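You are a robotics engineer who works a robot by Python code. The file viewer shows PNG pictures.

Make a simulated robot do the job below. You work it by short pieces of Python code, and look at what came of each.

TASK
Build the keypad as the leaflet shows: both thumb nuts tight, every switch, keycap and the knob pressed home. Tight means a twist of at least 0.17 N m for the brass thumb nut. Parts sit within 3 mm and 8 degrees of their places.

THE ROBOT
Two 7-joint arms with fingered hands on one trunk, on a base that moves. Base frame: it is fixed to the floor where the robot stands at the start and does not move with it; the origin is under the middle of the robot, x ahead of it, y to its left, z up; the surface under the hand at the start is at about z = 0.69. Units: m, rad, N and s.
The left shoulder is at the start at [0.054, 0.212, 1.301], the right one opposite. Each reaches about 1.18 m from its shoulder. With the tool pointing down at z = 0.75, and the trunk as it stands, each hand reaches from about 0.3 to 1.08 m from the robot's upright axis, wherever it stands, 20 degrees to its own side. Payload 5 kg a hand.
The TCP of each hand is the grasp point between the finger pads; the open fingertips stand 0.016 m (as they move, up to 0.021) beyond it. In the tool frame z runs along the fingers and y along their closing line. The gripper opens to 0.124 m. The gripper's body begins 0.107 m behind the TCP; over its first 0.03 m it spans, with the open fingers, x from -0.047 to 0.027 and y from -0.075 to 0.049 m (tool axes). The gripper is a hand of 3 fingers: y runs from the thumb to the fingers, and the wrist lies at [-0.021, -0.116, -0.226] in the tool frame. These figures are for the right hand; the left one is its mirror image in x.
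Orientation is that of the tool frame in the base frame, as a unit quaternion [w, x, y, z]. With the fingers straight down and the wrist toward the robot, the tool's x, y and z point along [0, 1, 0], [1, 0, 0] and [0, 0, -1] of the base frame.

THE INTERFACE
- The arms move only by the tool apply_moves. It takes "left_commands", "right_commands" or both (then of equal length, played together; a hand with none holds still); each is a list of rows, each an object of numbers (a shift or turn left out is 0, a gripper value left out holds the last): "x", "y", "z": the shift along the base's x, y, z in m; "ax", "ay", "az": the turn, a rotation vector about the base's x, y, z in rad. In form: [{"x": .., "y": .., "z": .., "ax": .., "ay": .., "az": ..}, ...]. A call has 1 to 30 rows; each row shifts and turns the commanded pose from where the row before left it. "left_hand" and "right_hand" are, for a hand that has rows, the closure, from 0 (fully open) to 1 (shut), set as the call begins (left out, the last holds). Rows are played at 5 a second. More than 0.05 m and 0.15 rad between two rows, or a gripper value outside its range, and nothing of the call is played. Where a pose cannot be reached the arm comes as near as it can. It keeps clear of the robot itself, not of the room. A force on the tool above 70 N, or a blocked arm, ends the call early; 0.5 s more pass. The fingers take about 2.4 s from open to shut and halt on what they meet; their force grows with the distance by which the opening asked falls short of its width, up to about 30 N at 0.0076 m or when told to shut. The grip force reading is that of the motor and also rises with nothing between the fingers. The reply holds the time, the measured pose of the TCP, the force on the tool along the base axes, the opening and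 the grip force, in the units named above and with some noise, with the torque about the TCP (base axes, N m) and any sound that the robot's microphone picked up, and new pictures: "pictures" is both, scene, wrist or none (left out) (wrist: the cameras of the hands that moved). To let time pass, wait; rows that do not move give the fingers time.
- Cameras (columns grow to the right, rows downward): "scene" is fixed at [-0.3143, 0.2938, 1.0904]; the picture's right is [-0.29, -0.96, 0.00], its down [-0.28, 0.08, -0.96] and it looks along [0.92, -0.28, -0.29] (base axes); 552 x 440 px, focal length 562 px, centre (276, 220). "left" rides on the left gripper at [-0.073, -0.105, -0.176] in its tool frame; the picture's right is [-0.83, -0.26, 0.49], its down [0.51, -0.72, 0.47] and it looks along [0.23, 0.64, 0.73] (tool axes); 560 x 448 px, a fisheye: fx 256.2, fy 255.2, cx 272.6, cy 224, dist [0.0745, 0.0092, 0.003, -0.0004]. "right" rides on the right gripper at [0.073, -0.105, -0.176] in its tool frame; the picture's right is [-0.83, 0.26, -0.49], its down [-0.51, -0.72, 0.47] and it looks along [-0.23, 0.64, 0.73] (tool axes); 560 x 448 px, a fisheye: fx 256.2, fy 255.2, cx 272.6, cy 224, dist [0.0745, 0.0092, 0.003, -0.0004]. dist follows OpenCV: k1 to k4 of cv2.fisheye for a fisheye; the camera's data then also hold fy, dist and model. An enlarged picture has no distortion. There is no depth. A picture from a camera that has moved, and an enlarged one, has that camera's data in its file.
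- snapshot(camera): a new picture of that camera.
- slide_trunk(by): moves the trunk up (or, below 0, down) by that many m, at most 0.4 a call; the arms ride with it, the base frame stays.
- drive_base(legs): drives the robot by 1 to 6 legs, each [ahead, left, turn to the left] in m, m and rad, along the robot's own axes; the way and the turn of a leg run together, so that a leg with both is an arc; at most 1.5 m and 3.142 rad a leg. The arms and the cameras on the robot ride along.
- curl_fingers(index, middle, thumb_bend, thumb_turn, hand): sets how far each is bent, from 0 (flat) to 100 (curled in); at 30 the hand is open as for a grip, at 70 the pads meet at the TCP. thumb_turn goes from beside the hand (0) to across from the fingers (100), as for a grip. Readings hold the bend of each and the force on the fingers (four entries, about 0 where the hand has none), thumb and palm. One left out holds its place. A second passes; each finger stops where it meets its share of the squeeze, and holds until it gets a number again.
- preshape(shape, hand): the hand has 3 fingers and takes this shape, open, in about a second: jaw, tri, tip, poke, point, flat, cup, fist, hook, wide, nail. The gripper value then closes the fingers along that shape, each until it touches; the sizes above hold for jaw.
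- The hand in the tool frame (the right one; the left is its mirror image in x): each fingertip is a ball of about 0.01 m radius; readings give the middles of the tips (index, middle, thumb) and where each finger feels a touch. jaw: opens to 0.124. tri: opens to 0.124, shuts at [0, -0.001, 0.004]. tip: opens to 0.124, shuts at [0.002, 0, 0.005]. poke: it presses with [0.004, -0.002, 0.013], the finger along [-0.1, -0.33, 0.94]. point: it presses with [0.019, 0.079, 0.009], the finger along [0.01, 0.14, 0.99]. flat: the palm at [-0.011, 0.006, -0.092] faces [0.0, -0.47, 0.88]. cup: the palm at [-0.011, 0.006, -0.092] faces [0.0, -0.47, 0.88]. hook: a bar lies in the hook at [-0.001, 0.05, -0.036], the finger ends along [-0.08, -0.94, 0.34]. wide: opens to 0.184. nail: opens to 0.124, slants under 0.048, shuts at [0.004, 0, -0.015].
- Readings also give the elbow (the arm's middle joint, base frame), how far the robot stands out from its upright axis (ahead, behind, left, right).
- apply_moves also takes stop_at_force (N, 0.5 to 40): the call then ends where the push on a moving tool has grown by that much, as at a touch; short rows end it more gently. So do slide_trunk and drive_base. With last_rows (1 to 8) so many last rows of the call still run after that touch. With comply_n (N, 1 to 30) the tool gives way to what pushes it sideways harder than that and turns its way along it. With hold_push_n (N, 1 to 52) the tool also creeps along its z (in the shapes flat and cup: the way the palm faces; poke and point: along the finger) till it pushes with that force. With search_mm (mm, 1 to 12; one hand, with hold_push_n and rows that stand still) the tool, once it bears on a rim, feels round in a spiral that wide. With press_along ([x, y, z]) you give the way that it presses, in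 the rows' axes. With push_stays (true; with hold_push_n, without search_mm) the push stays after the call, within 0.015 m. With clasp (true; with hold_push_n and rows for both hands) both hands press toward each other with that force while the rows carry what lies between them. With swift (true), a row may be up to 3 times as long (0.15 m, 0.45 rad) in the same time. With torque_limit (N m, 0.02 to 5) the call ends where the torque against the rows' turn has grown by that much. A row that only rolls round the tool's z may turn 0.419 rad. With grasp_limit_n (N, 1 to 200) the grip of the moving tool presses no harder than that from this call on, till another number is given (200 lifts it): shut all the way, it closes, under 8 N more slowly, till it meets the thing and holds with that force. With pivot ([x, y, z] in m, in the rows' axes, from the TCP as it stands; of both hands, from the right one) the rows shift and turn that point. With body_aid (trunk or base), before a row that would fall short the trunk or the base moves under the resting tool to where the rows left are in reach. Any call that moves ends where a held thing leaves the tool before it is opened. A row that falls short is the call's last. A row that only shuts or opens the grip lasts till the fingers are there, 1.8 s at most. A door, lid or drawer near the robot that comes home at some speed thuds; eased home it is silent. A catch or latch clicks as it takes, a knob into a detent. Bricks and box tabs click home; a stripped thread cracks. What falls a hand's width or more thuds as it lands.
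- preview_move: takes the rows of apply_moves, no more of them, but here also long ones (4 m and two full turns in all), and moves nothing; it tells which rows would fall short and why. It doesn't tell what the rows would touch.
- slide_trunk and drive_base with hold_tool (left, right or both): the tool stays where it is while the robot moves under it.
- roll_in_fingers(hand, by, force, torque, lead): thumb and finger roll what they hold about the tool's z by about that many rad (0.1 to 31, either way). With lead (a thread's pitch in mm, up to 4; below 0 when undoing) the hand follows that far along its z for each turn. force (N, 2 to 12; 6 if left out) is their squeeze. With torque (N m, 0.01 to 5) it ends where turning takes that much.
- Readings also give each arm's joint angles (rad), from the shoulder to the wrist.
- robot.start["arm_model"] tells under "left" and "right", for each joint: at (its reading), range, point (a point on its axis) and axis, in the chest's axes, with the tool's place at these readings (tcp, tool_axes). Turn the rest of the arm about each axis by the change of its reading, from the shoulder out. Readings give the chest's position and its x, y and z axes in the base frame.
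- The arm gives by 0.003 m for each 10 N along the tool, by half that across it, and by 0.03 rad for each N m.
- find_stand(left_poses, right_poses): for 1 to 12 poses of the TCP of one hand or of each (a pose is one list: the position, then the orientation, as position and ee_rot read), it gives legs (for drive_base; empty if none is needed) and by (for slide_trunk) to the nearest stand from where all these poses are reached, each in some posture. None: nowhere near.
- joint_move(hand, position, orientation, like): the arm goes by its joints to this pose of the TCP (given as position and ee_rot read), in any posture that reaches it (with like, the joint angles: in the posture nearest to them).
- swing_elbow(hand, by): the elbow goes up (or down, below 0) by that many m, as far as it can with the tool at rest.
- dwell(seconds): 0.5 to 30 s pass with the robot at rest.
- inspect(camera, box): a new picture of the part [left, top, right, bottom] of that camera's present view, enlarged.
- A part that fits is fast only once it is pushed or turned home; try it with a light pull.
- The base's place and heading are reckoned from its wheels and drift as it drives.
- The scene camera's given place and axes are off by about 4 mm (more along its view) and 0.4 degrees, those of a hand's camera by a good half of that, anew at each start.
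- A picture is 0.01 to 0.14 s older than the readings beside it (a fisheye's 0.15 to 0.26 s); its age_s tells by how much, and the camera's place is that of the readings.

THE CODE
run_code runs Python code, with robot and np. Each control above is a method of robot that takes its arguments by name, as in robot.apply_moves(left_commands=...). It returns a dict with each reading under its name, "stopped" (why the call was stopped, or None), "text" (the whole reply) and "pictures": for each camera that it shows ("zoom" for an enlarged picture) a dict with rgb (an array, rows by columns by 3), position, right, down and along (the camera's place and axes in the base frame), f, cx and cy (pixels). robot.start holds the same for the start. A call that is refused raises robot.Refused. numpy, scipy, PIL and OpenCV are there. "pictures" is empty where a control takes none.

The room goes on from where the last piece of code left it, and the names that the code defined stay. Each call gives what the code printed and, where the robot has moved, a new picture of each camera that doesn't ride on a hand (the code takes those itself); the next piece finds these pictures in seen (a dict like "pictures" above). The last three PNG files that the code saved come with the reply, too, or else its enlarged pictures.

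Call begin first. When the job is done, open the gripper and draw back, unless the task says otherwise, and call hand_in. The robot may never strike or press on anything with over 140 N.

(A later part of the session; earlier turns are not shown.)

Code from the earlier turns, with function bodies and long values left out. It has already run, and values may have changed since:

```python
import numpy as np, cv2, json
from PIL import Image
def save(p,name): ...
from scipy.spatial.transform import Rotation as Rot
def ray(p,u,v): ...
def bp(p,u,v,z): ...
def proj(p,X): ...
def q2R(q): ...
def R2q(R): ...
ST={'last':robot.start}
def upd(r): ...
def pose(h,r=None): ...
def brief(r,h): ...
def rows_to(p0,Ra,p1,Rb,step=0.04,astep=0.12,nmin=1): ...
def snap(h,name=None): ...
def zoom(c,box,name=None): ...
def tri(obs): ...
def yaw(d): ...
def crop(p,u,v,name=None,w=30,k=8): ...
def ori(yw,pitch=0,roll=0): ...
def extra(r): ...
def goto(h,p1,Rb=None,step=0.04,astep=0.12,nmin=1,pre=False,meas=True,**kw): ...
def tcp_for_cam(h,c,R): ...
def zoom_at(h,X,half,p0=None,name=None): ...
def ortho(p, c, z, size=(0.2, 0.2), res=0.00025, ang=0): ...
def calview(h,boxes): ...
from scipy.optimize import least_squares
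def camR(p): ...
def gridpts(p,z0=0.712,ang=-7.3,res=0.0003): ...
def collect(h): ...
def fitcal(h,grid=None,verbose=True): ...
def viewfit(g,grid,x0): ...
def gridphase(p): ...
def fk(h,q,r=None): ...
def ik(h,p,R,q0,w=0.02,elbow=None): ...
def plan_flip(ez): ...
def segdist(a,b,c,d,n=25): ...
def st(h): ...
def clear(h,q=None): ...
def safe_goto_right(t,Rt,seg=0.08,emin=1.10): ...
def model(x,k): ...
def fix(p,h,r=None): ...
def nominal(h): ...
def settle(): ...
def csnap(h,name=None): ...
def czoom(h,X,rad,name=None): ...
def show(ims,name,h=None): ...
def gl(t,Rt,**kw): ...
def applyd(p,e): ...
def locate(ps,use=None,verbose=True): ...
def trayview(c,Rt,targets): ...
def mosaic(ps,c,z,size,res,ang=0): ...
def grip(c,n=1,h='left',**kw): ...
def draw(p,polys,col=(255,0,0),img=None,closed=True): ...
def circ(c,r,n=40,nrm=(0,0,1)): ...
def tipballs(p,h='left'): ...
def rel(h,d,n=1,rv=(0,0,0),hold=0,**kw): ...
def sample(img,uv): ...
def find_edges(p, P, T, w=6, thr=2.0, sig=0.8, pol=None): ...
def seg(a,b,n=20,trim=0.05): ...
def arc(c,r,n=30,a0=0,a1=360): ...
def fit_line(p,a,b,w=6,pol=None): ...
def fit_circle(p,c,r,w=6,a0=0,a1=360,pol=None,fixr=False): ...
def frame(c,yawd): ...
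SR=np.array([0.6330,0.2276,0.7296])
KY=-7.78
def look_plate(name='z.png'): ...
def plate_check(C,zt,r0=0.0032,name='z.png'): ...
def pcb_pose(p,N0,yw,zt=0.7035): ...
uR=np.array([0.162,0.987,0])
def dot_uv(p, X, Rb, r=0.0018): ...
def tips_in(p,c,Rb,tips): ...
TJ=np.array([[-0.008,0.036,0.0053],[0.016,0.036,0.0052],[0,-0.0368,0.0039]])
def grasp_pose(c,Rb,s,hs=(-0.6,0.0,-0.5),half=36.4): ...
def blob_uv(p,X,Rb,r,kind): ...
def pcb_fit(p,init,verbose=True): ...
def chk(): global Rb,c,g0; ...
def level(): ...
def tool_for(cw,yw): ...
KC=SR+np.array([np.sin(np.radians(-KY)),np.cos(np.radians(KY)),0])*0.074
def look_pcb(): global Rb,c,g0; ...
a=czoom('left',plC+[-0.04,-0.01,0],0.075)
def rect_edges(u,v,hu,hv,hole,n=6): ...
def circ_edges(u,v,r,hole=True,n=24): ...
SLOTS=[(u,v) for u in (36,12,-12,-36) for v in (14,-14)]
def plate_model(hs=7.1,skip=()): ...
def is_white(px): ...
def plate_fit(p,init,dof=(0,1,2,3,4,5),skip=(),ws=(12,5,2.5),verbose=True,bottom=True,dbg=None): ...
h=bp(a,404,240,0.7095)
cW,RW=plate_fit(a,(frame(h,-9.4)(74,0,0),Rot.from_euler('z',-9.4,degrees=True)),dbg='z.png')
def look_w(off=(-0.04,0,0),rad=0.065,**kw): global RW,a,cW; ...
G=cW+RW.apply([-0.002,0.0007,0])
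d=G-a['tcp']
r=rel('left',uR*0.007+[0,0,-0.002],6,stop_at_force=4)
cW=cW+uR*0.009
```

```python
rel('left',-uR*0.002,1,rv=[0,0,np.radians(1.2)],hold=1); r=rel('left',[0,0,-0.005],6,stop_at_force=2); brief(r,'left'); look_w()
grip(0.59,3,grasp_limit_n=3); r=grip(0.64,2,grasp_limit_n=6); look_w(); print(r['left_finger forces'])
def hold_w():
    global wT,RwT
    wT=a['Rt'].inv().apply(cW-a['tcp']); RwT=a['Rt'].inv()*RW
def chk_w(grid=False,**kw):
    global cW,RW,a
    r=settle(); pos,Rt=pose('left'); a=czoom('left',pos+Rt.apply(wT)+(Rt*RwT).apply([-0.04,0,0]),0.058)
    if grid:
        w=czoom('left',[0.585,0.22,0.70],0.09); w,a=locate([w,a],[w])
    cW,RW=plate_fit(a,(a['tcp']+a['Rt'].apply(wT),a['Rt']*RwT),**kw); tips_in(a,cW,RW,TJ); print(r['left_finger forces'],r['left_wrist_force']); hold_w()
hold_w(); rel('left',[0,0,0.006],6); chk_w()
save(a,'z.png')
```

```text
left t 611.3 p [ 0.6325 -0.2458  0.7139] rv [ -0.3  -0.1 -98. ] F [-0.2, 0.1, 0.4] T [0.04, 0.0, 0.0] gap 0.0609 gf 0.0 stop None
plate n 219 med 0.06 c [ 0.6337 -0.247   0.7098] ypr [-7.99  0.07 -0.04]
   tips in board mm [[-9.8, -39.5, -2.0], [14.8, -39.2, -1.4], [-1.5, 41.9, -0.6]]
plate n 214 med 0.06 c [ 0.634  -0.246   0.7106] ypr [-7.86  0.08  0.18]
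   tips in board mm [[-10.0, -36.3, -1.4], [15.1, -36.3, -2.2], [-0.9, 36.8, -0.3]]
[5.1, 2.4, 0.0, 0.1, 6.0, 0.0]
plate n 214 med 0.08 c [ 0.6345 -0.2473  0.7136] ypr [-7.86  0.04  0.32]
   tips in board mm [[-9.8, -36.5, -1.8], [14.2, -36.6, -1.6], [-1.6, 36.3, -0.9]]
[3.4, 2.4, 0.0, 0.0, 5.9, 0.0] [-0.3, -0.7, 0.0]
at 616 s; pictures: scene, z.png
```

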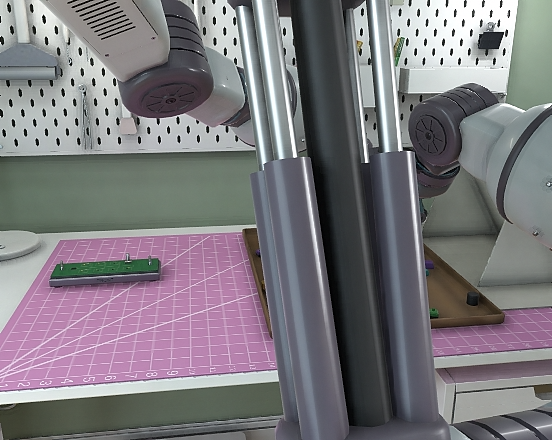

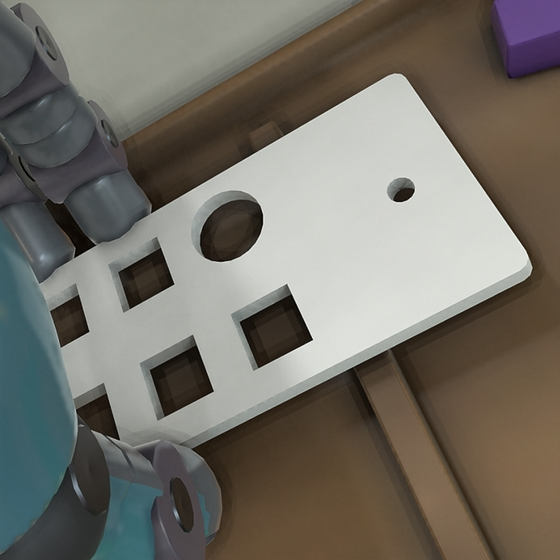

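```python
def tool_w(cw,yw):
    Rt=Rot.from_euler('z',yw,degrees=True)*RwT.inv(); return np.array(cw)-Rt.apply(wT),Rt
for cw,yw in [([0.635,-0.24,0.738],-8),([0.64,-0.10,0.74],-5),([0.64,0.02,0.74],30),([0.64,0.12,0.748],65)]:
    t,Rt=tool_w(cw,yw); r=goto('left',t,Rt,step=0.008,astep=0.04)
    if r['stopped']: break
chk_w(); st('left')
for cw,yw in [([KC[0],0.22,0.752],KY+90),([KC[0],KC[1],0.75],KY+90),([KC[0],KC[1],0.7395],KY+90)]:
    t,Rt=tool_w(cw,yw); r=goto('left',t,Rt,step=0.007,astep=0.04)
    if r['stopped']: break
def look_w2():
    chk_w(True); HR=cW+RW.apply([-0.074,0,0]); HL=cW+RW.apply([0.074,0,0]); SL=2*KC-SR
    print('right err',((HR-SR)*1000).round(2),'left err',((HL-SL)*1000).round(2))
    s=zoom('scene',[40,235,175,300]); show([draw(a,[circ(HR,0.0028),circ(SR,0.0015)]),s],'z.png')
    return KC-cW,np.radians(KY+90-RW.as_euler('ZYX',degrees=True)[0])
e,da=look_w2()
```

```text
plate n 165 med 0.08 c [0.64   0.1194 0.7483] ypr [65.36 -0.55 -0.07]
   tips in board mm [[-9.9, -36.8, -1.6], [14.1, -37.0, -1.8], [-1.3, 36.0, -1.1]]
[3.1, 2.5, 0.1, 0.0, 5.6, 0.1] [-0.5, 0.7, 0.2]
left t 629.2 p [0.6401 0.1177 0.7515] rv [ -0.2  -0.7 -25.1] F [-0.5, 0.7, 0.2] T [-0.05, -0.01, 0.03] gap 0.0516 gf 5.9 stop None
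   elbow [0.3654, 0.596, 0.9887] [1.129, 0.475, -1.299, 1.808, 0.358, -1.145, 0.89] {'stand': [0.53, 0.51], 'lampR': [0.7, 0.7], 'lampL': [0.38, 0.38]}
locate 572 [ 0.41  0.13  0.25  0.27  0.07 -1.75] 0.1
plate n 201 med 0.07 c [0.6437 0.2994 0.7394] ypr [81.91 -0.1  -0.16]
   tips in board mm [[-9.9, -36.7, -1.6], [14.1, -36.9, -1.7], [-1.3, 36.0, -1.0]]
[3.1, 2.6, 0.0, 0.1, 5.7, 0.0] [0.0, -0.7, -0.8]
right err [ 0.23 -1.47  9.7 ] left err [ 1.04 -1.58  9.96]
at 637 s; pictures: scene, z.png
```

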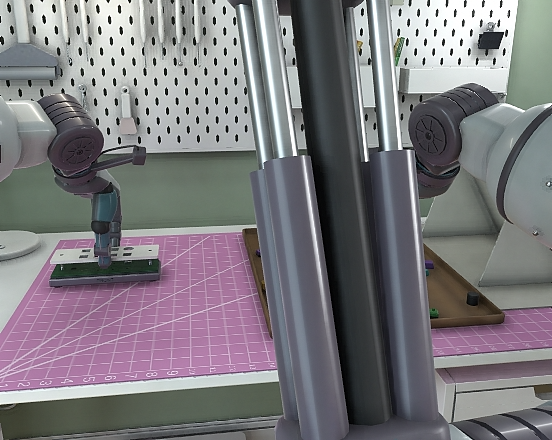

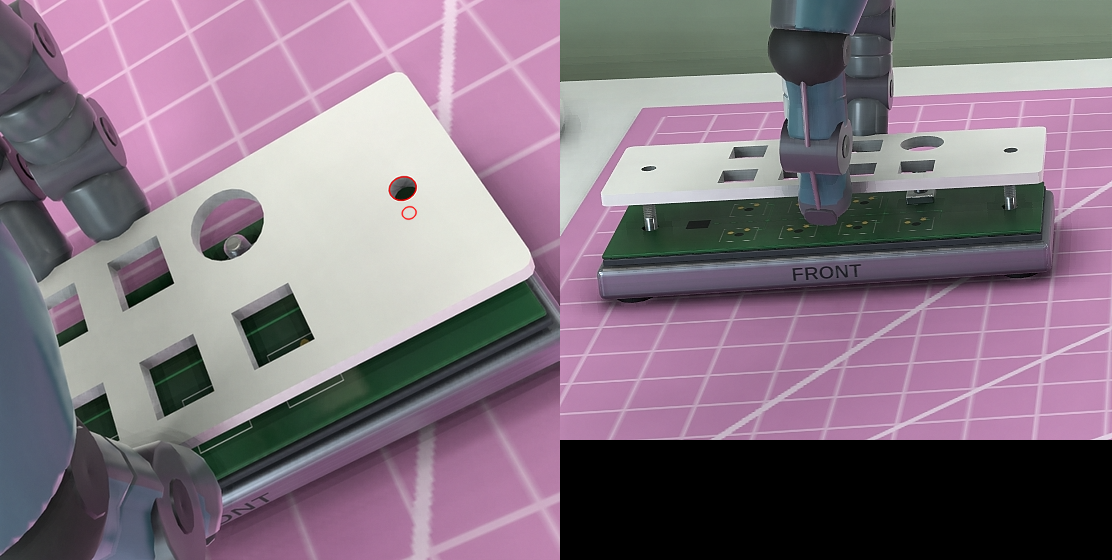

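```python
for i in range(4):
    rel('left',[e[0],e[1],0.7357-cW[2]],2,rv=[0,0,da],hold=1); e,da=look_w2()
    if np.hypot(e[0],e[1])<0.0004 and abs(da)<0.003: break
```

```text
locate 595 [ 0.22 -0.25 -0.48  0.24  0.09 -1.73] 0.1
plate n 203 med 0.07 c [0.641  0.3013 0.7348] ypr [81.92 -0.02 -0.17]
   tips in board mm [[-9.9, -36.7, -1.6], [14.1, -36.9, -1.7], [-1.3, 36.0, -1.0]]
[3.1, 2.5, 0.0, 0.0, 5.6, 0.0] [0.2, -0.2, -0.8]
right err [-2.4   0.4   5.13] left err [-1.62  0.29  5.2 ]
locate 607 [-0.54 -0.14  0.54  0.16  0.18 -0.34] 0.11
plate n 201 med 0.09 c [0.6433 0.3007 0.736 ] ypr [82.42 -0.11 -0.14]
   tips in board mm [[-9.9, -36.8, -1.6], [14.1, -37.0, -1.8], [-1.3, 35.9, -1.1]]
[3.0, 2.6, 0.1, 0.0, 5.7, 0.0] [0.9, -0.1, 0.0]
right err [ 0.49 -0.23  6.24] left err [-0.02 -0.16  6.53]
locate 590 [ 0.31 -0.46  0.91  0.08  0.02 -0.26] 0.11
plate n 207 med 0.07 c [0.6428 0.3024 0.7356] ypr [82.4  -0.08 -0.16]
   tips in board mm [[-9.9, -36.7, -1.6], [14.1, -36.9, -1.7], [-1.3, 36.0, -1.0]]
[3.1, 2.6, 0.0, 0.0, 5.7, 0.0] [-0.7, -0.2, -0.9]
right err [-0.01  1.46  5.87] left err [-0.48  1.52  6.09]
locate 580 [-0.49 -0.75  0.3   0.04  0.22 -0.36] 0.11
plate n 197 med 0.08 c [0.6442 0.2998 0.7364] ypr [82.4  -0.08 -0.14]
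   tips in board mm [[-9.9, -36.7, -1.6], [14.1, -36.9, -1.7], [-1.3, 36.0, -1.0]]
[3.1, 2.6, 0.0, 0.1, 5.7, 0.1] [0.0, 0.3, -1.0]
right err [ 1.39 -1.15  6.71] left err [ 0.94 -1.09  6.91]
at 642 s; pictures: scene, z.png
```

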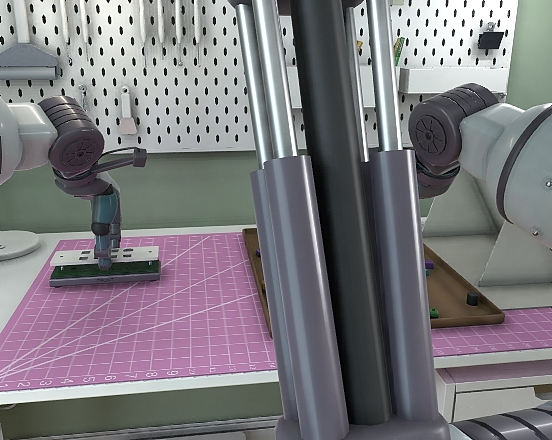

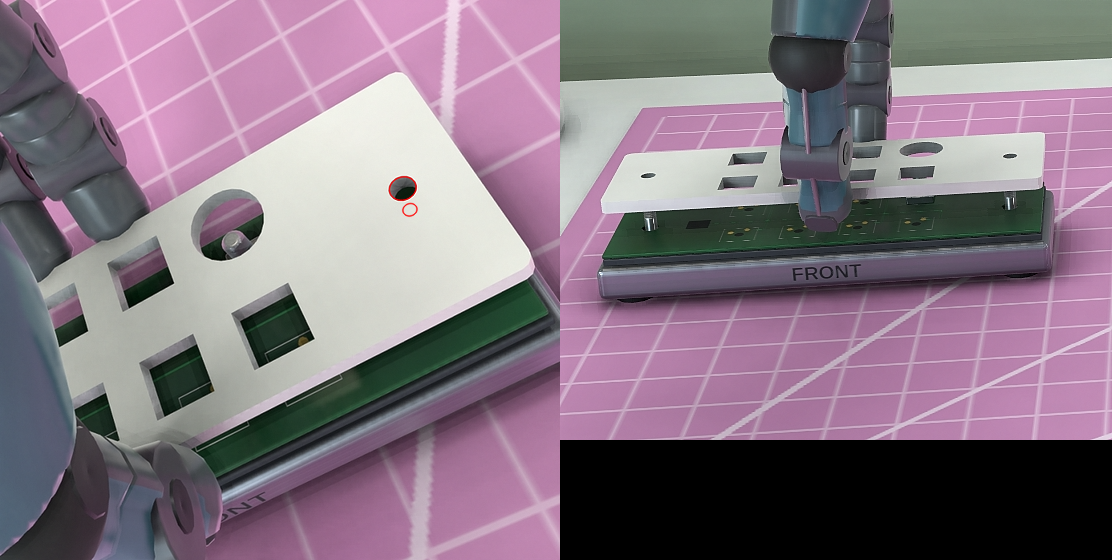

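```python
offs=[(0.63,-1.52),(-1.38,-1.17),(-1.15,-1.37),(-1.4,0.12),(-0.24,-1.0)]; cmd=np.array([1.4,-0.12])
for i in range(8):
    new=-np.mean(offs,0); d=new-cmd; cmd=new
    rel('left',[d[0]/1000,d[1]/1000,(-0.0004 if i%2==0 else 0.0004)],1,hold=1); e,da=look_w2(); offs.append(tuple(-e[:2]*1000-cmd)); print('== cmd',cmd,'true',-e[:2]*1000,'offs',offs[-1])
    if np.hypot(e[0],e[1])<0.0005: break
```

```text
locate 584 [ 0.81 -0.21  0.28  0.15 -0.   -0.3 ] 0.11
plate n 195 med 0.09 c [0.6435 0.3011 0.7371] ypr [82.43 -0.14 -0.16]
   tips in board mm [[-9.9, -36.7, -1.5], [14.1, -36.9, -1.7], [-1.3, 36.1, -1.0]]
[3.1, 2.6, 0.0, 0.0, 5.7, 0.0] [-0.4, -0.1, -1.0]
right err [0.79 0.17 7.37] left err [0.24 0.24 7.72]
== cmd [0.708 0.988] true [0.5161 0.2068] offs (np.float64(-0.19185802816686048), np.float64(-0.7811524991010012))
locate 567 [-0.02 -0.46  0.15  0.09  0.19 -0.38] 0.11
plate n 197 med 0.08 c [0.6433 0.3001 0.7371] ypr [82.4  -0.09 -0.12]
   tips in board mm [[-9.9, -36.7, -1.6], [14.1, -36.9, -1.7], [-1.3, 36.0, -1.0]]
[3.2, 2.6, 0.0, 0.0, 5.7, 0.0] [-0.6, 0.3, -0.2]
right err [ 0.47 -0.81  7.35] left err [ 0.02 -0.75  7.58]
== cmd [0.622  0.9535] true [ 0.2462 -0.7779] offs (np.float64(-0.37582220988847925), np.float64(-1.7314469413997076))
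locate 580 [ 0.   -0.44  0.15  0.12  0.15 -0.32] 0.11
plate n 197 med 0.08 c [0.6433 0.3002 0.7371] ypr [82.4  -0.09 -0.12]
   tips in board mm [[-9.9, -36.7, -1.6], [14.1, -36.9, -1.7], [-1.3, 36.0, -1.0]]
[3.1, 2.6, 0.1, 0.0, 5.7, 0.0] [0.9, 0.0, -1.4]
right err [ 0.51 -0.73  7.34] left err [ 0.04 -0.67  7.58]
== cmd [0.5868 1.0647] true [ 0.2759 -0.6974] offs (np.float64(-0.31089823004760164), np.float64(-1.7620611902044863))
locate 582 [-0.   -0.46  0.15  0.11  0.14 -0.32] 0.11
plate n 196 med 0.08 c [0.6433 0.3002 0.7371] ypr [82.4  -0.09 -0.12]
   tips in board mm [[-9.9, -36.7, -1.6], [14.1, -36.9, -1.7], [-1.3, 36.0, -1.0]]
[3.1, 2.5, 0.0, 0.0, 5.8, 0.0] [0.4, -0.3, -0.2]
right err [ 0.51 -0.75  7.35] left err [ 0.04 -0.68  7.58]
== cmd [0.5523 1.1518] true [ 0.2719 -0.7162] offs (np.float64(-0.28041584946546805), np.float64(-1.8680415863492754))
locate 586 [-0.07 -0.25 -0.13  0.17  0.19 -0.32] 0.11
plate n 200 med 0.07 c [0.6427 0.3015 0.7368] ypr [82.41 -0.1  -0.15]
   tips in board mm [[-9.9, -36.7, -1.5], [14.1, -36.9, -1.7], [-1.3, 36.1, -1.0]]
[3.0, 2.6, 0.1, 0.1, 5.8, 0.0] [-0.6, 0.2, -0.8]
right err [-0.1   0.53  7.11] left err [-0.59  0.6   7.38]
== cmd [0.5221 1.2314] true [-0.3448  0.5631] offs (np.float64(-0.8669574669588538), np.float64(-0.6683342634783658))
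locate 586 [-0.14 -0.23 -0.1   0.16  0.2  -0.34] 0.11
plate n 199 med 0.08 c [0.6427 0.3015 0.7369] ypr [82.41 -0.1  -0.16]
   tips in board mm [[-9.9, -36.7, -1.5], [14.1, -36.9, -1.7], [-1.3, 36.1, -1.0]]
[3.1, 2.6, 0.1, 0.0, 5.8, 0.0] [-0.8, 0.0, -0.7]
right err [-0.12  0.5   7.14] left err [-0.61  0.57  7.41]
== cmd [0.5566 1.1751] true [-0.3631  0.5365] offs (np.float64(-0.9196462916942567), np.float64(-0.6386434676809389))
locate 595 [ 0.34 -0.35 -0.01  0.16  0.06 -0.36] 0.11
plate n 206 med 0.08 c [0.6427 0.3014 0.7357] ypr [82.41 -0.11 -0.15]
   tips in board mm [[-9.9, -36.7, -1.5], [14.1, -36.9, -1.7], [-1.3, 36.0, -1.0]]
[3.1, 2.5, 0.0, 0.0, 5.7, 0.1] [-1.1, -0.4, -0.3]
right err [-0.12  0.48  6.  ] left err [-0.6   0.54  6.28]
== cmd [0.5896 1.1263] true [-0.3599  0.5117] offs (np.float64(-0.9494986919024888), np.float64(-0.6146099652261401))
locate 595 [-0.5  -0.86 -0.52  0.03  0.28 -0.36] 0.11
plate n 202 med 0.09 c [0.6427 0.3015 0.7365] ypr [82.41 -0.08 -0.13]
   tips in board mm [[-9.9, -36.7, -1.5], [14.1, -36.9, -1.7], [-1.3, 36.0, -1.0]]
[3.0, 2.6, 0.0, 0.0, 5.8, 0.0] [0.1, 0.2, -0.9]
right err [-0.05  0.54  6.84] left err [-0.54  0.61  7.05]
== cmd [0.6196 1.0837] true [-0.2957  0.5775] offs (np.float64(-0.9152784803623039), np.float64(-0.5062377819412156))
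at 650 s; pictures: scene, z.png
```

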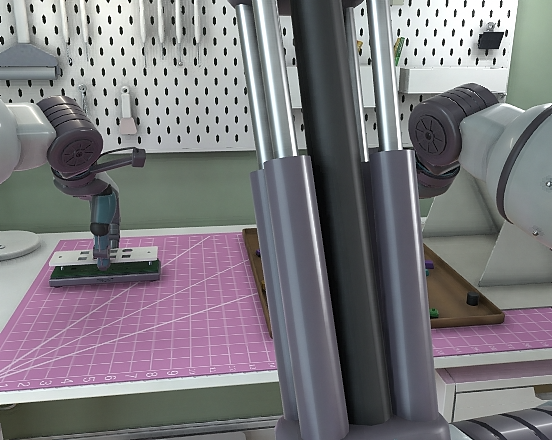

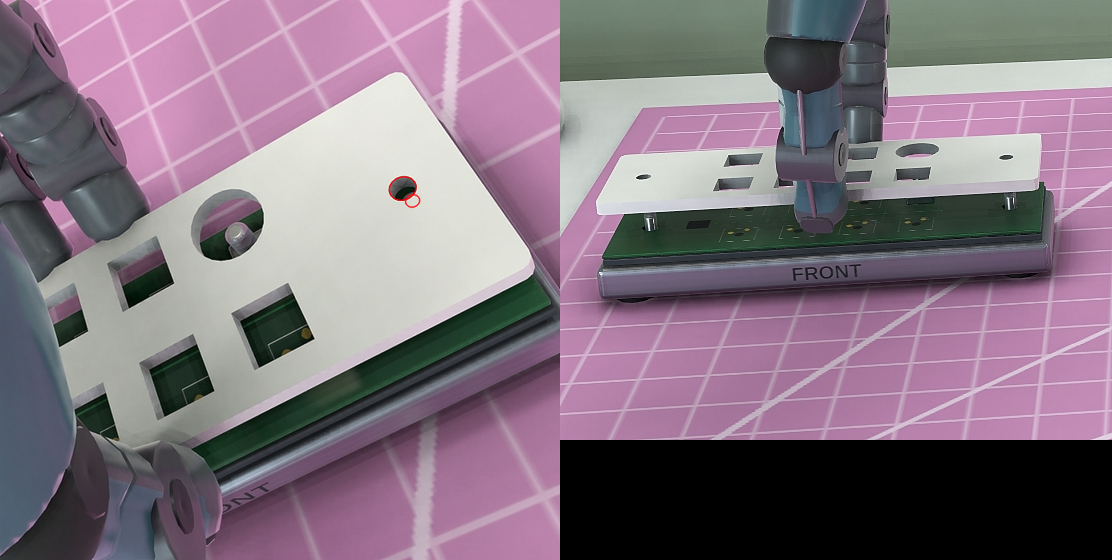

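```python
r=rel('left',[0.0002,-0.0002,-0.008],10,stop_at_force=3); e,da=look_w2()
```

```text
locate 614 [ 0.39 -0.23  0.15  0.18  0.01 -0.35] 0.11
plate n 208 med 0.07 c [0.6428 0.301  0.7282] ypr [82.41 -0.14 -0.15]
   tips in board mm [[-9.9, -36.7, -1.6], [14.1, -36.9, -1.7], [-1.3, 36.0, -1.0]]
[3.1, 2.6, 0.0, 0.0, 5.7, 0.0] [-0.2, -1.0, -1.3]
right err [ 0.08  0.04 -1.53] left err [-0.42  0.11 -1.18]
at 653 s; pictures: scene, z.png
```

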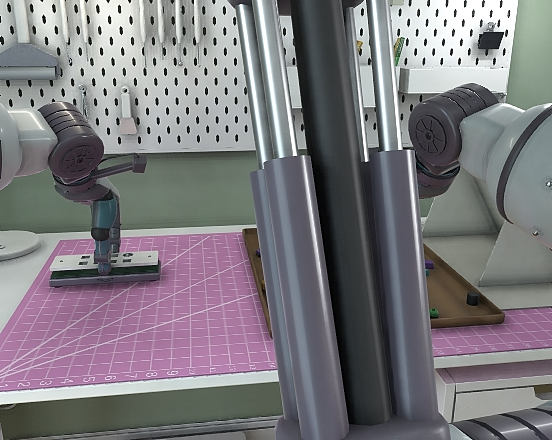

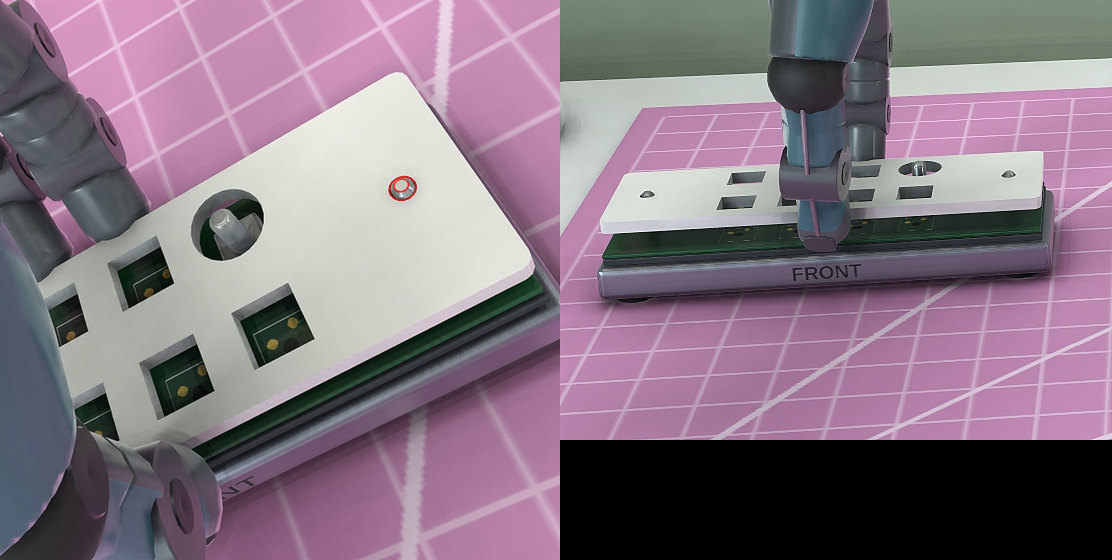

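```python
r=rel('left',[0,0,-0.012],13,stop_at_force=3); brief(r,'left'); e,da=look_w2()
r=grip(0.42,3); r=rel('left',[0,0,0.06],5); settle()
w=czoom('left',[0.585,0.22,0.70],0.09); a=czoom('left',[0.64,0.27,0.718],0.07); w,a=locate([w,a],[w])
cK,RK=plate_fit(a,(np.array([KC[0],KC[1],0.7185]),Rot.from_euler('z',KY+90,degrees=True)),bottom=False)
s=zoom('scene',[40,245,175,300]); show([a,s],'z2.png')
s1=zoom('scene',[45,255,95,295]); s2=zoom('scene',[118,250,168,290]); show([s1,s2],'z3.png')
```

```text
left t 655.5 p [0.6425 0.2993 0.7207] rv [-0.6 -0.7 -8.2] F [0.8, 0.8, 1.3] T [0.02, -0.05, 0.0] gap 0.0516 gf 5.8 stop None
locate 661 [ 0.61 -0.37  1.02  0.21 -0.95  1.84] 0.11
plate n 194 med 0.1 c [0.6431 0.3014 0.7184] ypr [82.44  0.15 -0.05]
   tips in board mm [[-9.9, -36.6, -1.6], [14.0, -36.8, -1.6], [-1.3, 36.2, -1.2]]
[3.2, 5.3, 0.0, 0.0, 5.7, 0.1] [0.5, -0.5, 2.4]
right err [  0.39   0.47 -11.03] left err [ -0.18   0.55 -11.42]
locate 555 [-0.12 -0.12  0.92  0.01  0.31 -0.08] 0.1
plate n 154 med 0.05 c [0.6429 0.3015 0.7182] ypr [82.28  0.07 -0.08]
at 660 s; pictures: scene, z.png, z2.png, z3.png
```

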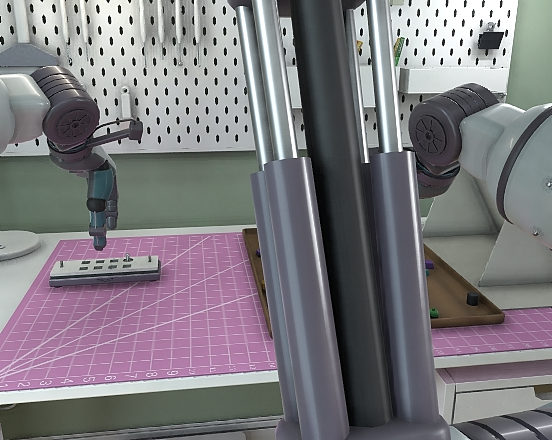

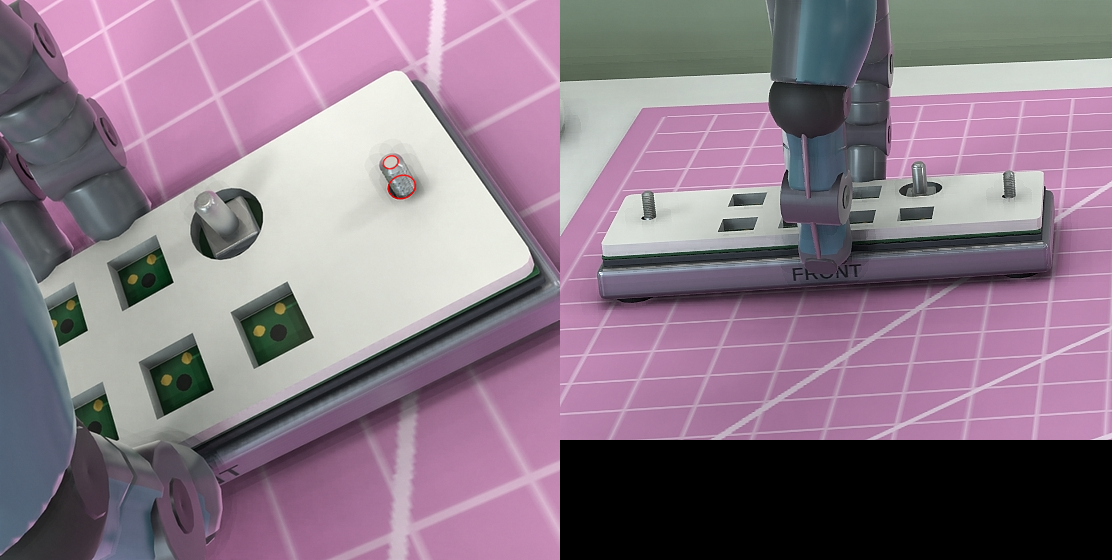

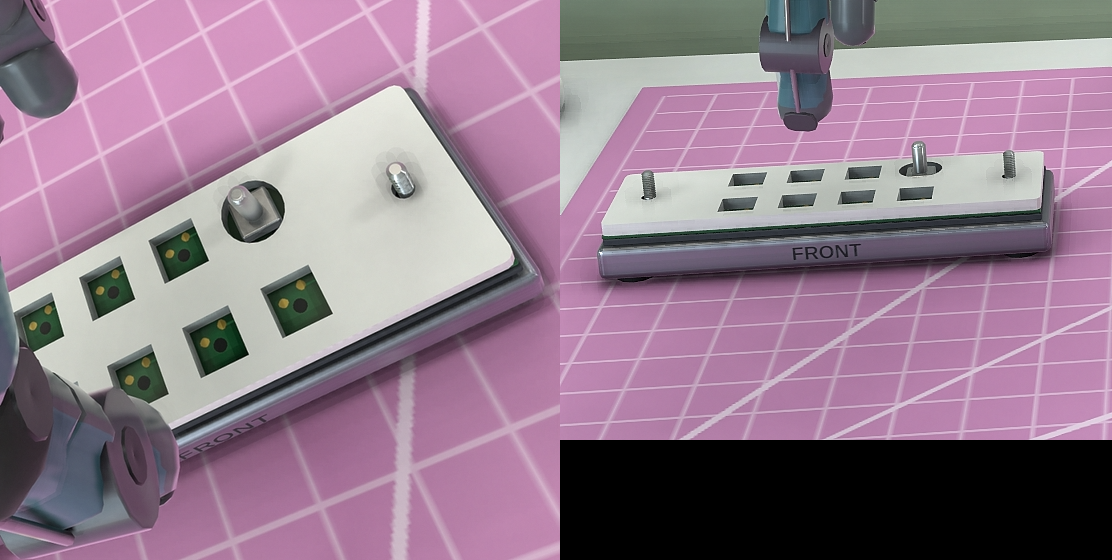

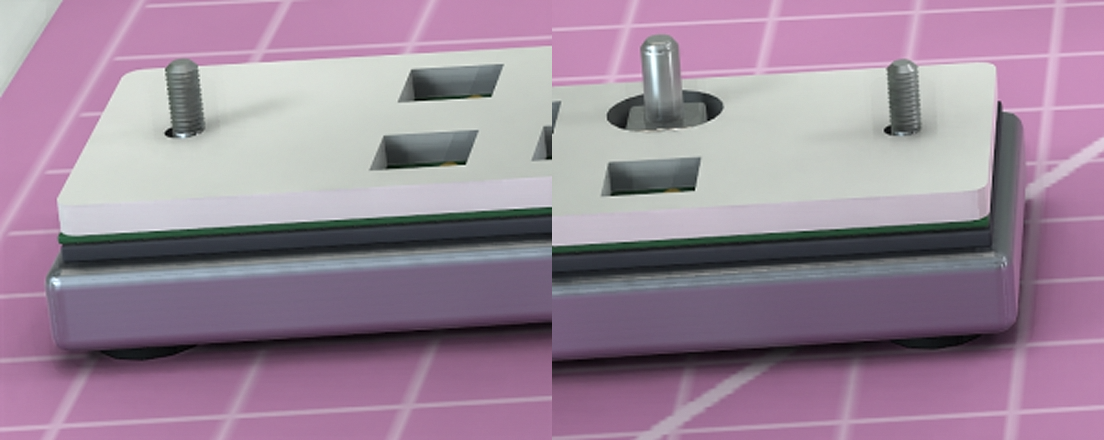

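```python
upd(robot.preshape(shape='tip',hand='left')); grip(0.7)
NA=np.array([0.504,0.051,0.703])
Rt=ori(-9); gl([0.58,0.15,0.80],Rt); gl([0.50,0.075,0.755],Rt); settle(); st('left')
A1=[czoom('left',NA,0.022),czoom('left',[0.456,0.006,0.703],0.018),czoom('left',[0.485,-0.07,0.703],0.02),czoom('left',[0.44,0.12,0.69],0.06)]
A1=locate(A1,A1[3:])
Rt=ori(-95); gl([0.53,0.09,0.755],Rt); settle(); st('left')
A2=[czoom('left',NA,0.022),czoom('left',[0.456,0.006,0.703],0.018),czoom('left',[0.485,-0.07,0.703],0.02),czoom('left',[0.46,0.14,0.69],0.06)]
A2=locate(A2,A2[3:])
show(A1[:3],'z.png'); show(A2[:3],'z2.png')
```

```text
left t 666.6 p [0.4988 0.0753 0.756 ] rv [ 0.3  0.  -9.1] F [0.0, 0.1, -0.6] T [-0.02, -0.01, 0.0] gap 0.0347 gf 0.0 stop None
   elbow [0.3221, 0.5496, 0.9308] [0.977, 0.379, -1.367, 2.035, 0.063, -1.566, 1.257] {'stand': [0.44, 0.43], 'lampR': [0.67, 0.67], 'lampL': [0.46, 0.46]}
locate 162 [ 0.64 -0.88 -0.48 -0.32 -0.16 -0.33] 0.11
left t 670.6 p [0.5328 0.0924 0.7546] rv [  0.2  -0.2 -94.9] F [-0.3, 0.6, 0.6] T [0.02, 0.0, -0.02] gap 0.0347 gf 0.2 stop None
   elbow [0.4451, 0.61, 1.1115] [1.496, 0.517, -1.723, 1.78, 1.377, -0.702, -0.456] {'stand': [0.55, 0.48], 'lampR': [0.71, 0.71], 'lampL': [0.36, 0.37]}
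locate 221 [ 0.37 -1.82  0.22 -0.57 -0.1  -0.55] 0.15
at 671 s; pictures: scene, z.png, z2.png
```

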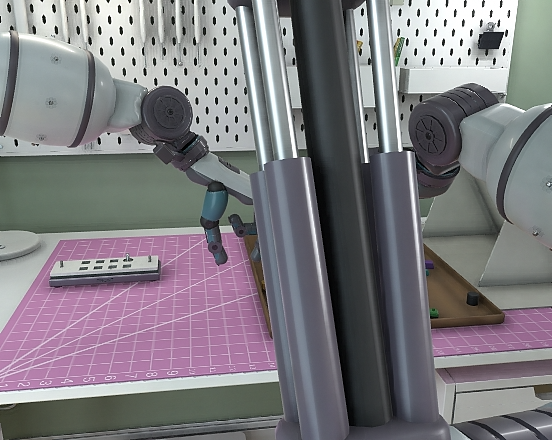

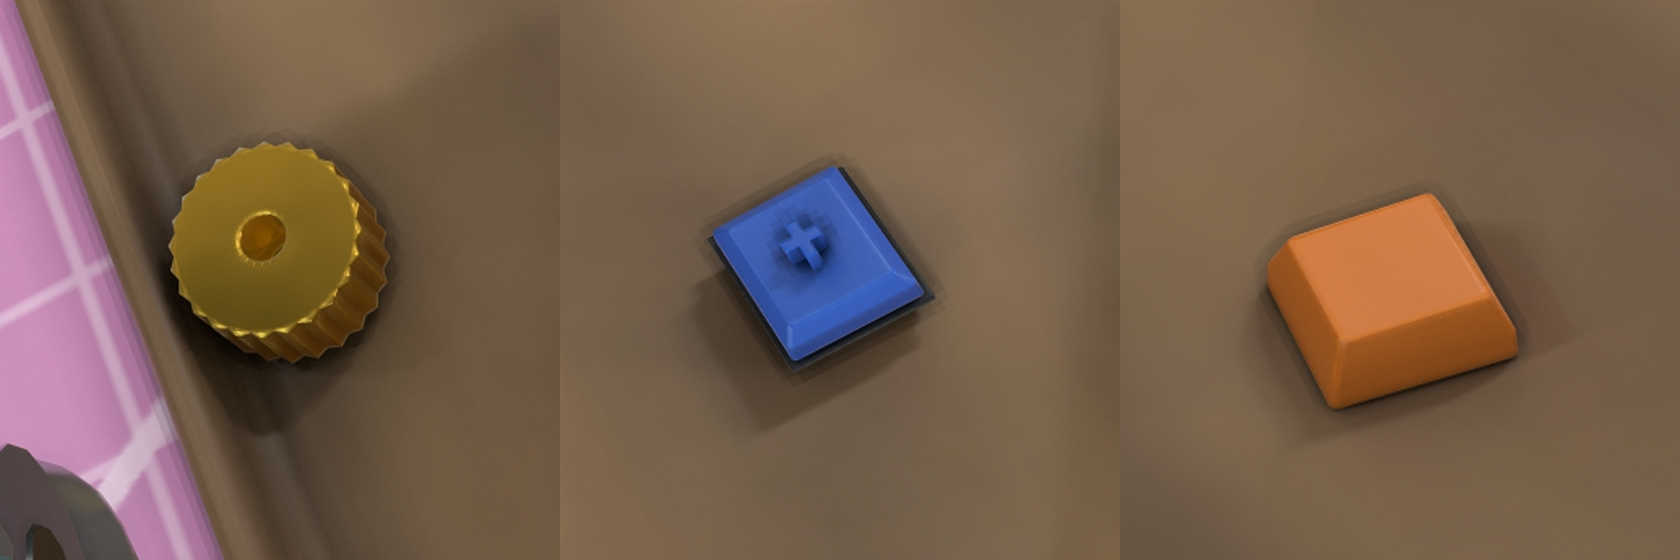

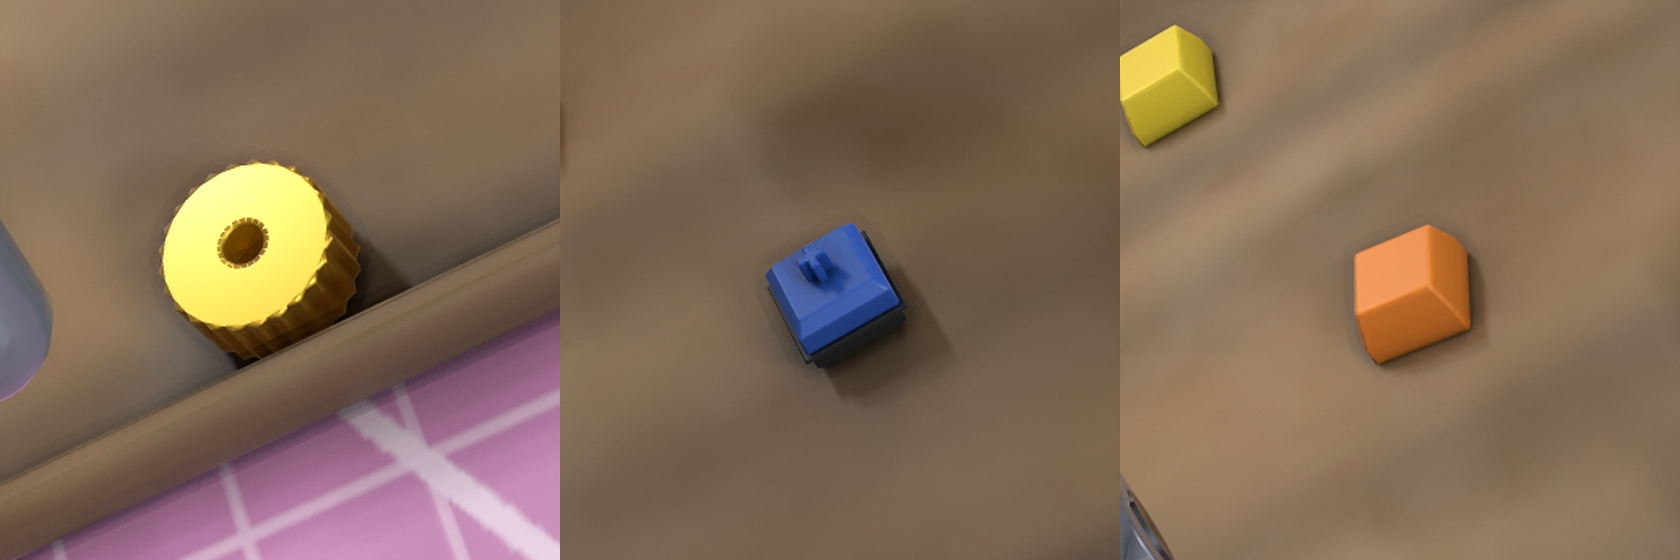

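```python
n=tri([(A1[0],260,236),(A2[0],243,243)]); print('nut',n)
print(fit_circle(A1[0],n[0],0.0028,w=8),fit_circle(A2[0],n[0],0.0115,w=12),fit_circle(A1[0],n[0],0.0115,w=12))
print('stem',tri([(A1[1],241,241),(A2[1],253,260)]))
print('flange corner',tri([(A1[1],374,297),(A2[1],303,230)]), tri([(A1[1],236,372),(A2[1],347,307)]),tri([(A1[1],147,240),(A2[1],248,362)]))
print('cap top',tri([(A1[2],216,338),(A2[2],307,284)]),tri([(A1[2],368,294),(A2[2],309,226)]),tri([(A1[2],169,240),(A2[2],236,317)]))
print('cap bot',tri([(A1[2],215,409),(A2[2],350,328)]),tri([(A1[2],149,285),(A2[2],259,364)]))
ims=[]
for zz in (0.696,):
    for p in (A1[0],A2[0]):
        ims.append(draw(p,[circ([n[0][0],n[0][1],z_],0.012) for z_ in (n[0][2],n[0][2]-0.010,n[0][2]-0.012)]))
show(ims,'z.png')
```

```text
nut (array([0.5057, 0.0479, 0.7116]), [0.7, 0.7])
(array([0.5054, 0.0477, 0.7116]), np.float64(0.002832722698046488), np.float64(0.02249431235927914)) (array([0.5056, 0.0481, 0.7116]), np.float64(0.011236479246007004), np.float64(0.03201390251521795)) (array([0.5054, 0.0477, 0.7116]), np.float64(0.01163355797536956), np.float64(0.05162573521979262))
stem (array([0.4587, 0.006 , 0.7118]), [0.8, 0.6])
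flange corner (array([ 0.4502, -0.0008,  0.7031]), [0.8, 0.5]) (array([0.4519, 0.0142, 0.702 ]), [0.4, 0.3]) (array([0.4671, 0.0128, 0.7028]), [1.5, 1.1])
cap top (array([ 0.4824, -0.0608,  0.7085]), [0.2, 0.1]) (array([ 0.4772, -0.0738,  0.7073]), [2.3, 1.4]) (array([ 0.495 , -0.0666,  0.7068]), [0.2, 0.1])
cap bot (array([ 0.481 , -0.0588,  0.6972]), [0.1, 0.1]) (array([ 0.4968, -0.0651,  0.6971]), [0.2, 0.1])
at 671 s; pictures: z.png
```

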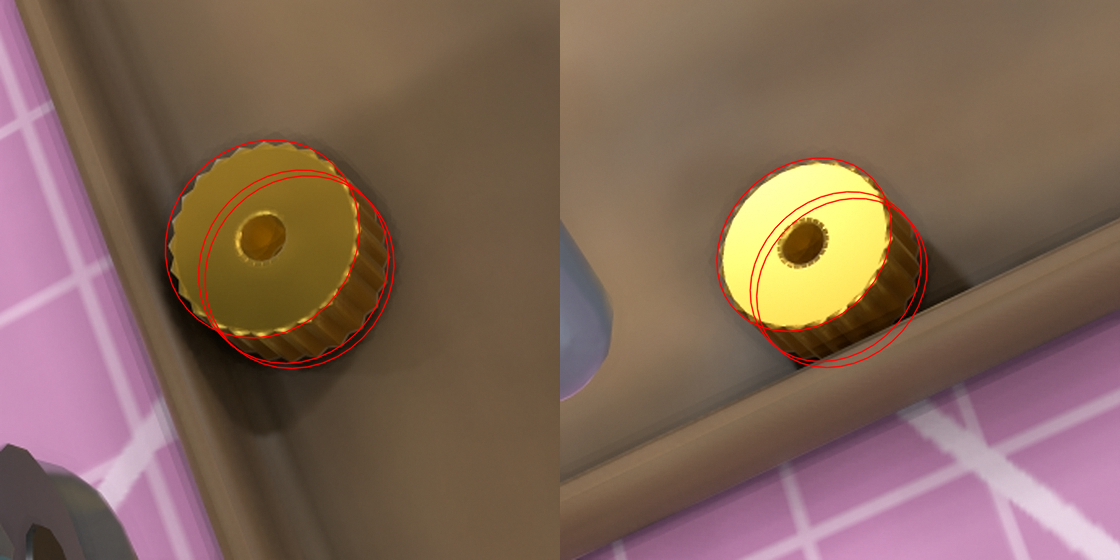

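```python
ZF=0.697
NA=fit_circle(A1[0],bp(A1[0],260,236,0.707),0.0029,w=6)[0]; print(NA)
gl([0.53,0.07,0.77],ori(-50)); upd(robot.preshape(shape='nail',hand='left')); grip(0.72)
Rt=ori(-9); MID=np.array([-0.004,0,0]); t=NA-Rt.apply(MID)
gl([t[0],t[1],0.75],Rt); r=goto('left',[t[0],t[1],0.715],Rt,step=0.012); settle(); st('left'); print(r['left_fingertips'],r['left_finger_gap'])
a=czoom('left',NA,0.035); N=fit_circle(a,NA,0.0029,w=14); print(N,a['Rt'].inv().apply(N[0]-a['tcp']))
show([draw(a,tipballs(a)+[circ(N[0],0.012),circ(N[0],0.0029)])],'z.png')
```

```text
[0.5079 0.0483 0.707 ]
left t 680.1 p [0.5081 0.0519 0.7128] rv [ 0.1 -0.6 -9.1] F [-0.7, 0.2, 0.0] T [-0.02, 0.03, 0.02] gap 0.035 gf 0.0 stop None
   elbow [0.3325, 0.53, 0.9305] [1.004, 0.339, -1.447, 1.915, 0.04, -1.484, 1.326] {'stand': [0.41, 0.41], 'lampR': [0.67, 0.67], 'lampL': [0.49, 0.49]}
[[-0.0037, 0.0267, -0.0141], [0.0124, -0.0038, -0.0572], [-0.002, -0.028, -0.0162]] 0.035
(array([0.5066, 0.0492, 0.707 ]), np.float64(0.0028936018138957854), np.float64(0.04049792493776745)) [-0.0031 -0.0008  0.005 ]
at 680 s; pictures: scene, z.png
```

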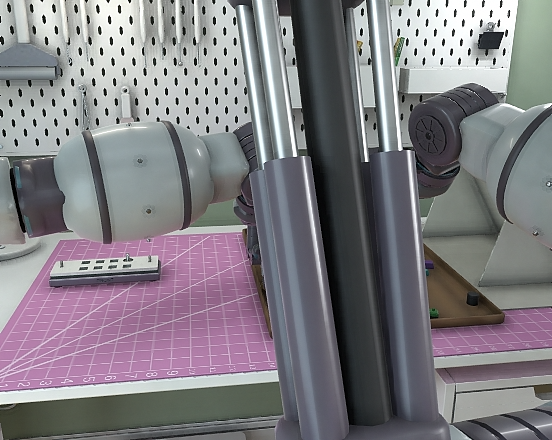

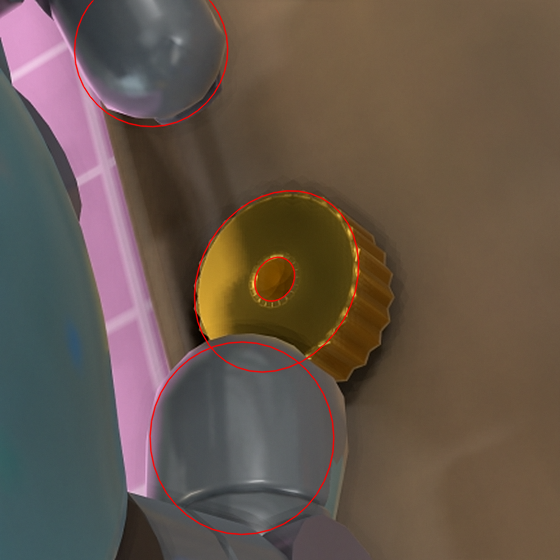

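```python
r=rel('left',[0,0.0005,-0.012],4,hold=1); r=rel('left',[0,0,-0.012],12,stop_at_force=2.5); r=settle(); brief(r,'left'); print(r['left_finger forces'])
a0=czoom('left',NA,0.035); N=fit_circle(a0,NA,0.0029,w=14); print(N,a0['Rt'].inv().apply(N[0]-a0['tcp']))
r=grip(0.9,8,grasp_limit_n=5,hold_push_n=3); r=settle(); brief(r,'left'); print(r['left_finger forces'],r['left_fingertips'])
a1=czoom('left',NA,0.035)
r=rel('left',[0,0,0.008],2); r=settle(); brief(r,'left'); print(r['left_finger forces'],r['left_fingertips'])
a2=czoom('left',NA+[0,0,0.008],0.035)
show([a0,a1,a2],'z.png')
```

```text
! stopped in row 12 (left hand): the force on the tool changed by as much as was asked; the commanded pose now lies on the row's line, as far along as the tool got
left t 684.8 p [0.5079 0.0534 0.6915] rv [ 0.1 -0.6 -9.1] F [-0.4, -1.4, 0.7] T [0.04, -0.02, 0.04] gap 0.0359 gf 0.1 stop None
[0.3, 0.1, 0.0, 0.1, 1.0, 0.0]
(array([0.5064, 0.0497, 0.707 ]), np.float64(0.002699994526136585), np.float64(0.2985695850056681)) [-0.0037 -0.0011 -0.015 ]
left t 687.5 p [0.5092 0.0525 0.692 ] rv [ 0.1 -0.6 -9.1] F [-0.1, -0.9, 3.2] T [-0.03, 0.0, 0.06] gap 0.0195 gf 5.5 stop None
[5.2, 0.0, 0.0, 0.0, 4.0, 0.0] [[-0.005, 0.0184, -0.0142], [0.0126, -0.0031, -0.0696], [-0.0034, -0.0208, -0.0168]]
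left t 688.9 p [0.509  0.0538 0.6978] rv [ 0.1 -0.6 -9.1] F [0.0, 0.3, -0.2] T [0.02, -0.01, 0.01] gap 0.0179 gf 2.4 stop None
[2.2, 0.0, 0.0, 0.0, 2.2, 0.0] [[-0.0041, 0.0185, -0.0144], [0.0126, -0.0035, -0.0656], [-0.0035, -0.0208, -0.0165]]
at 689 s; pictures: scene, z.png
```

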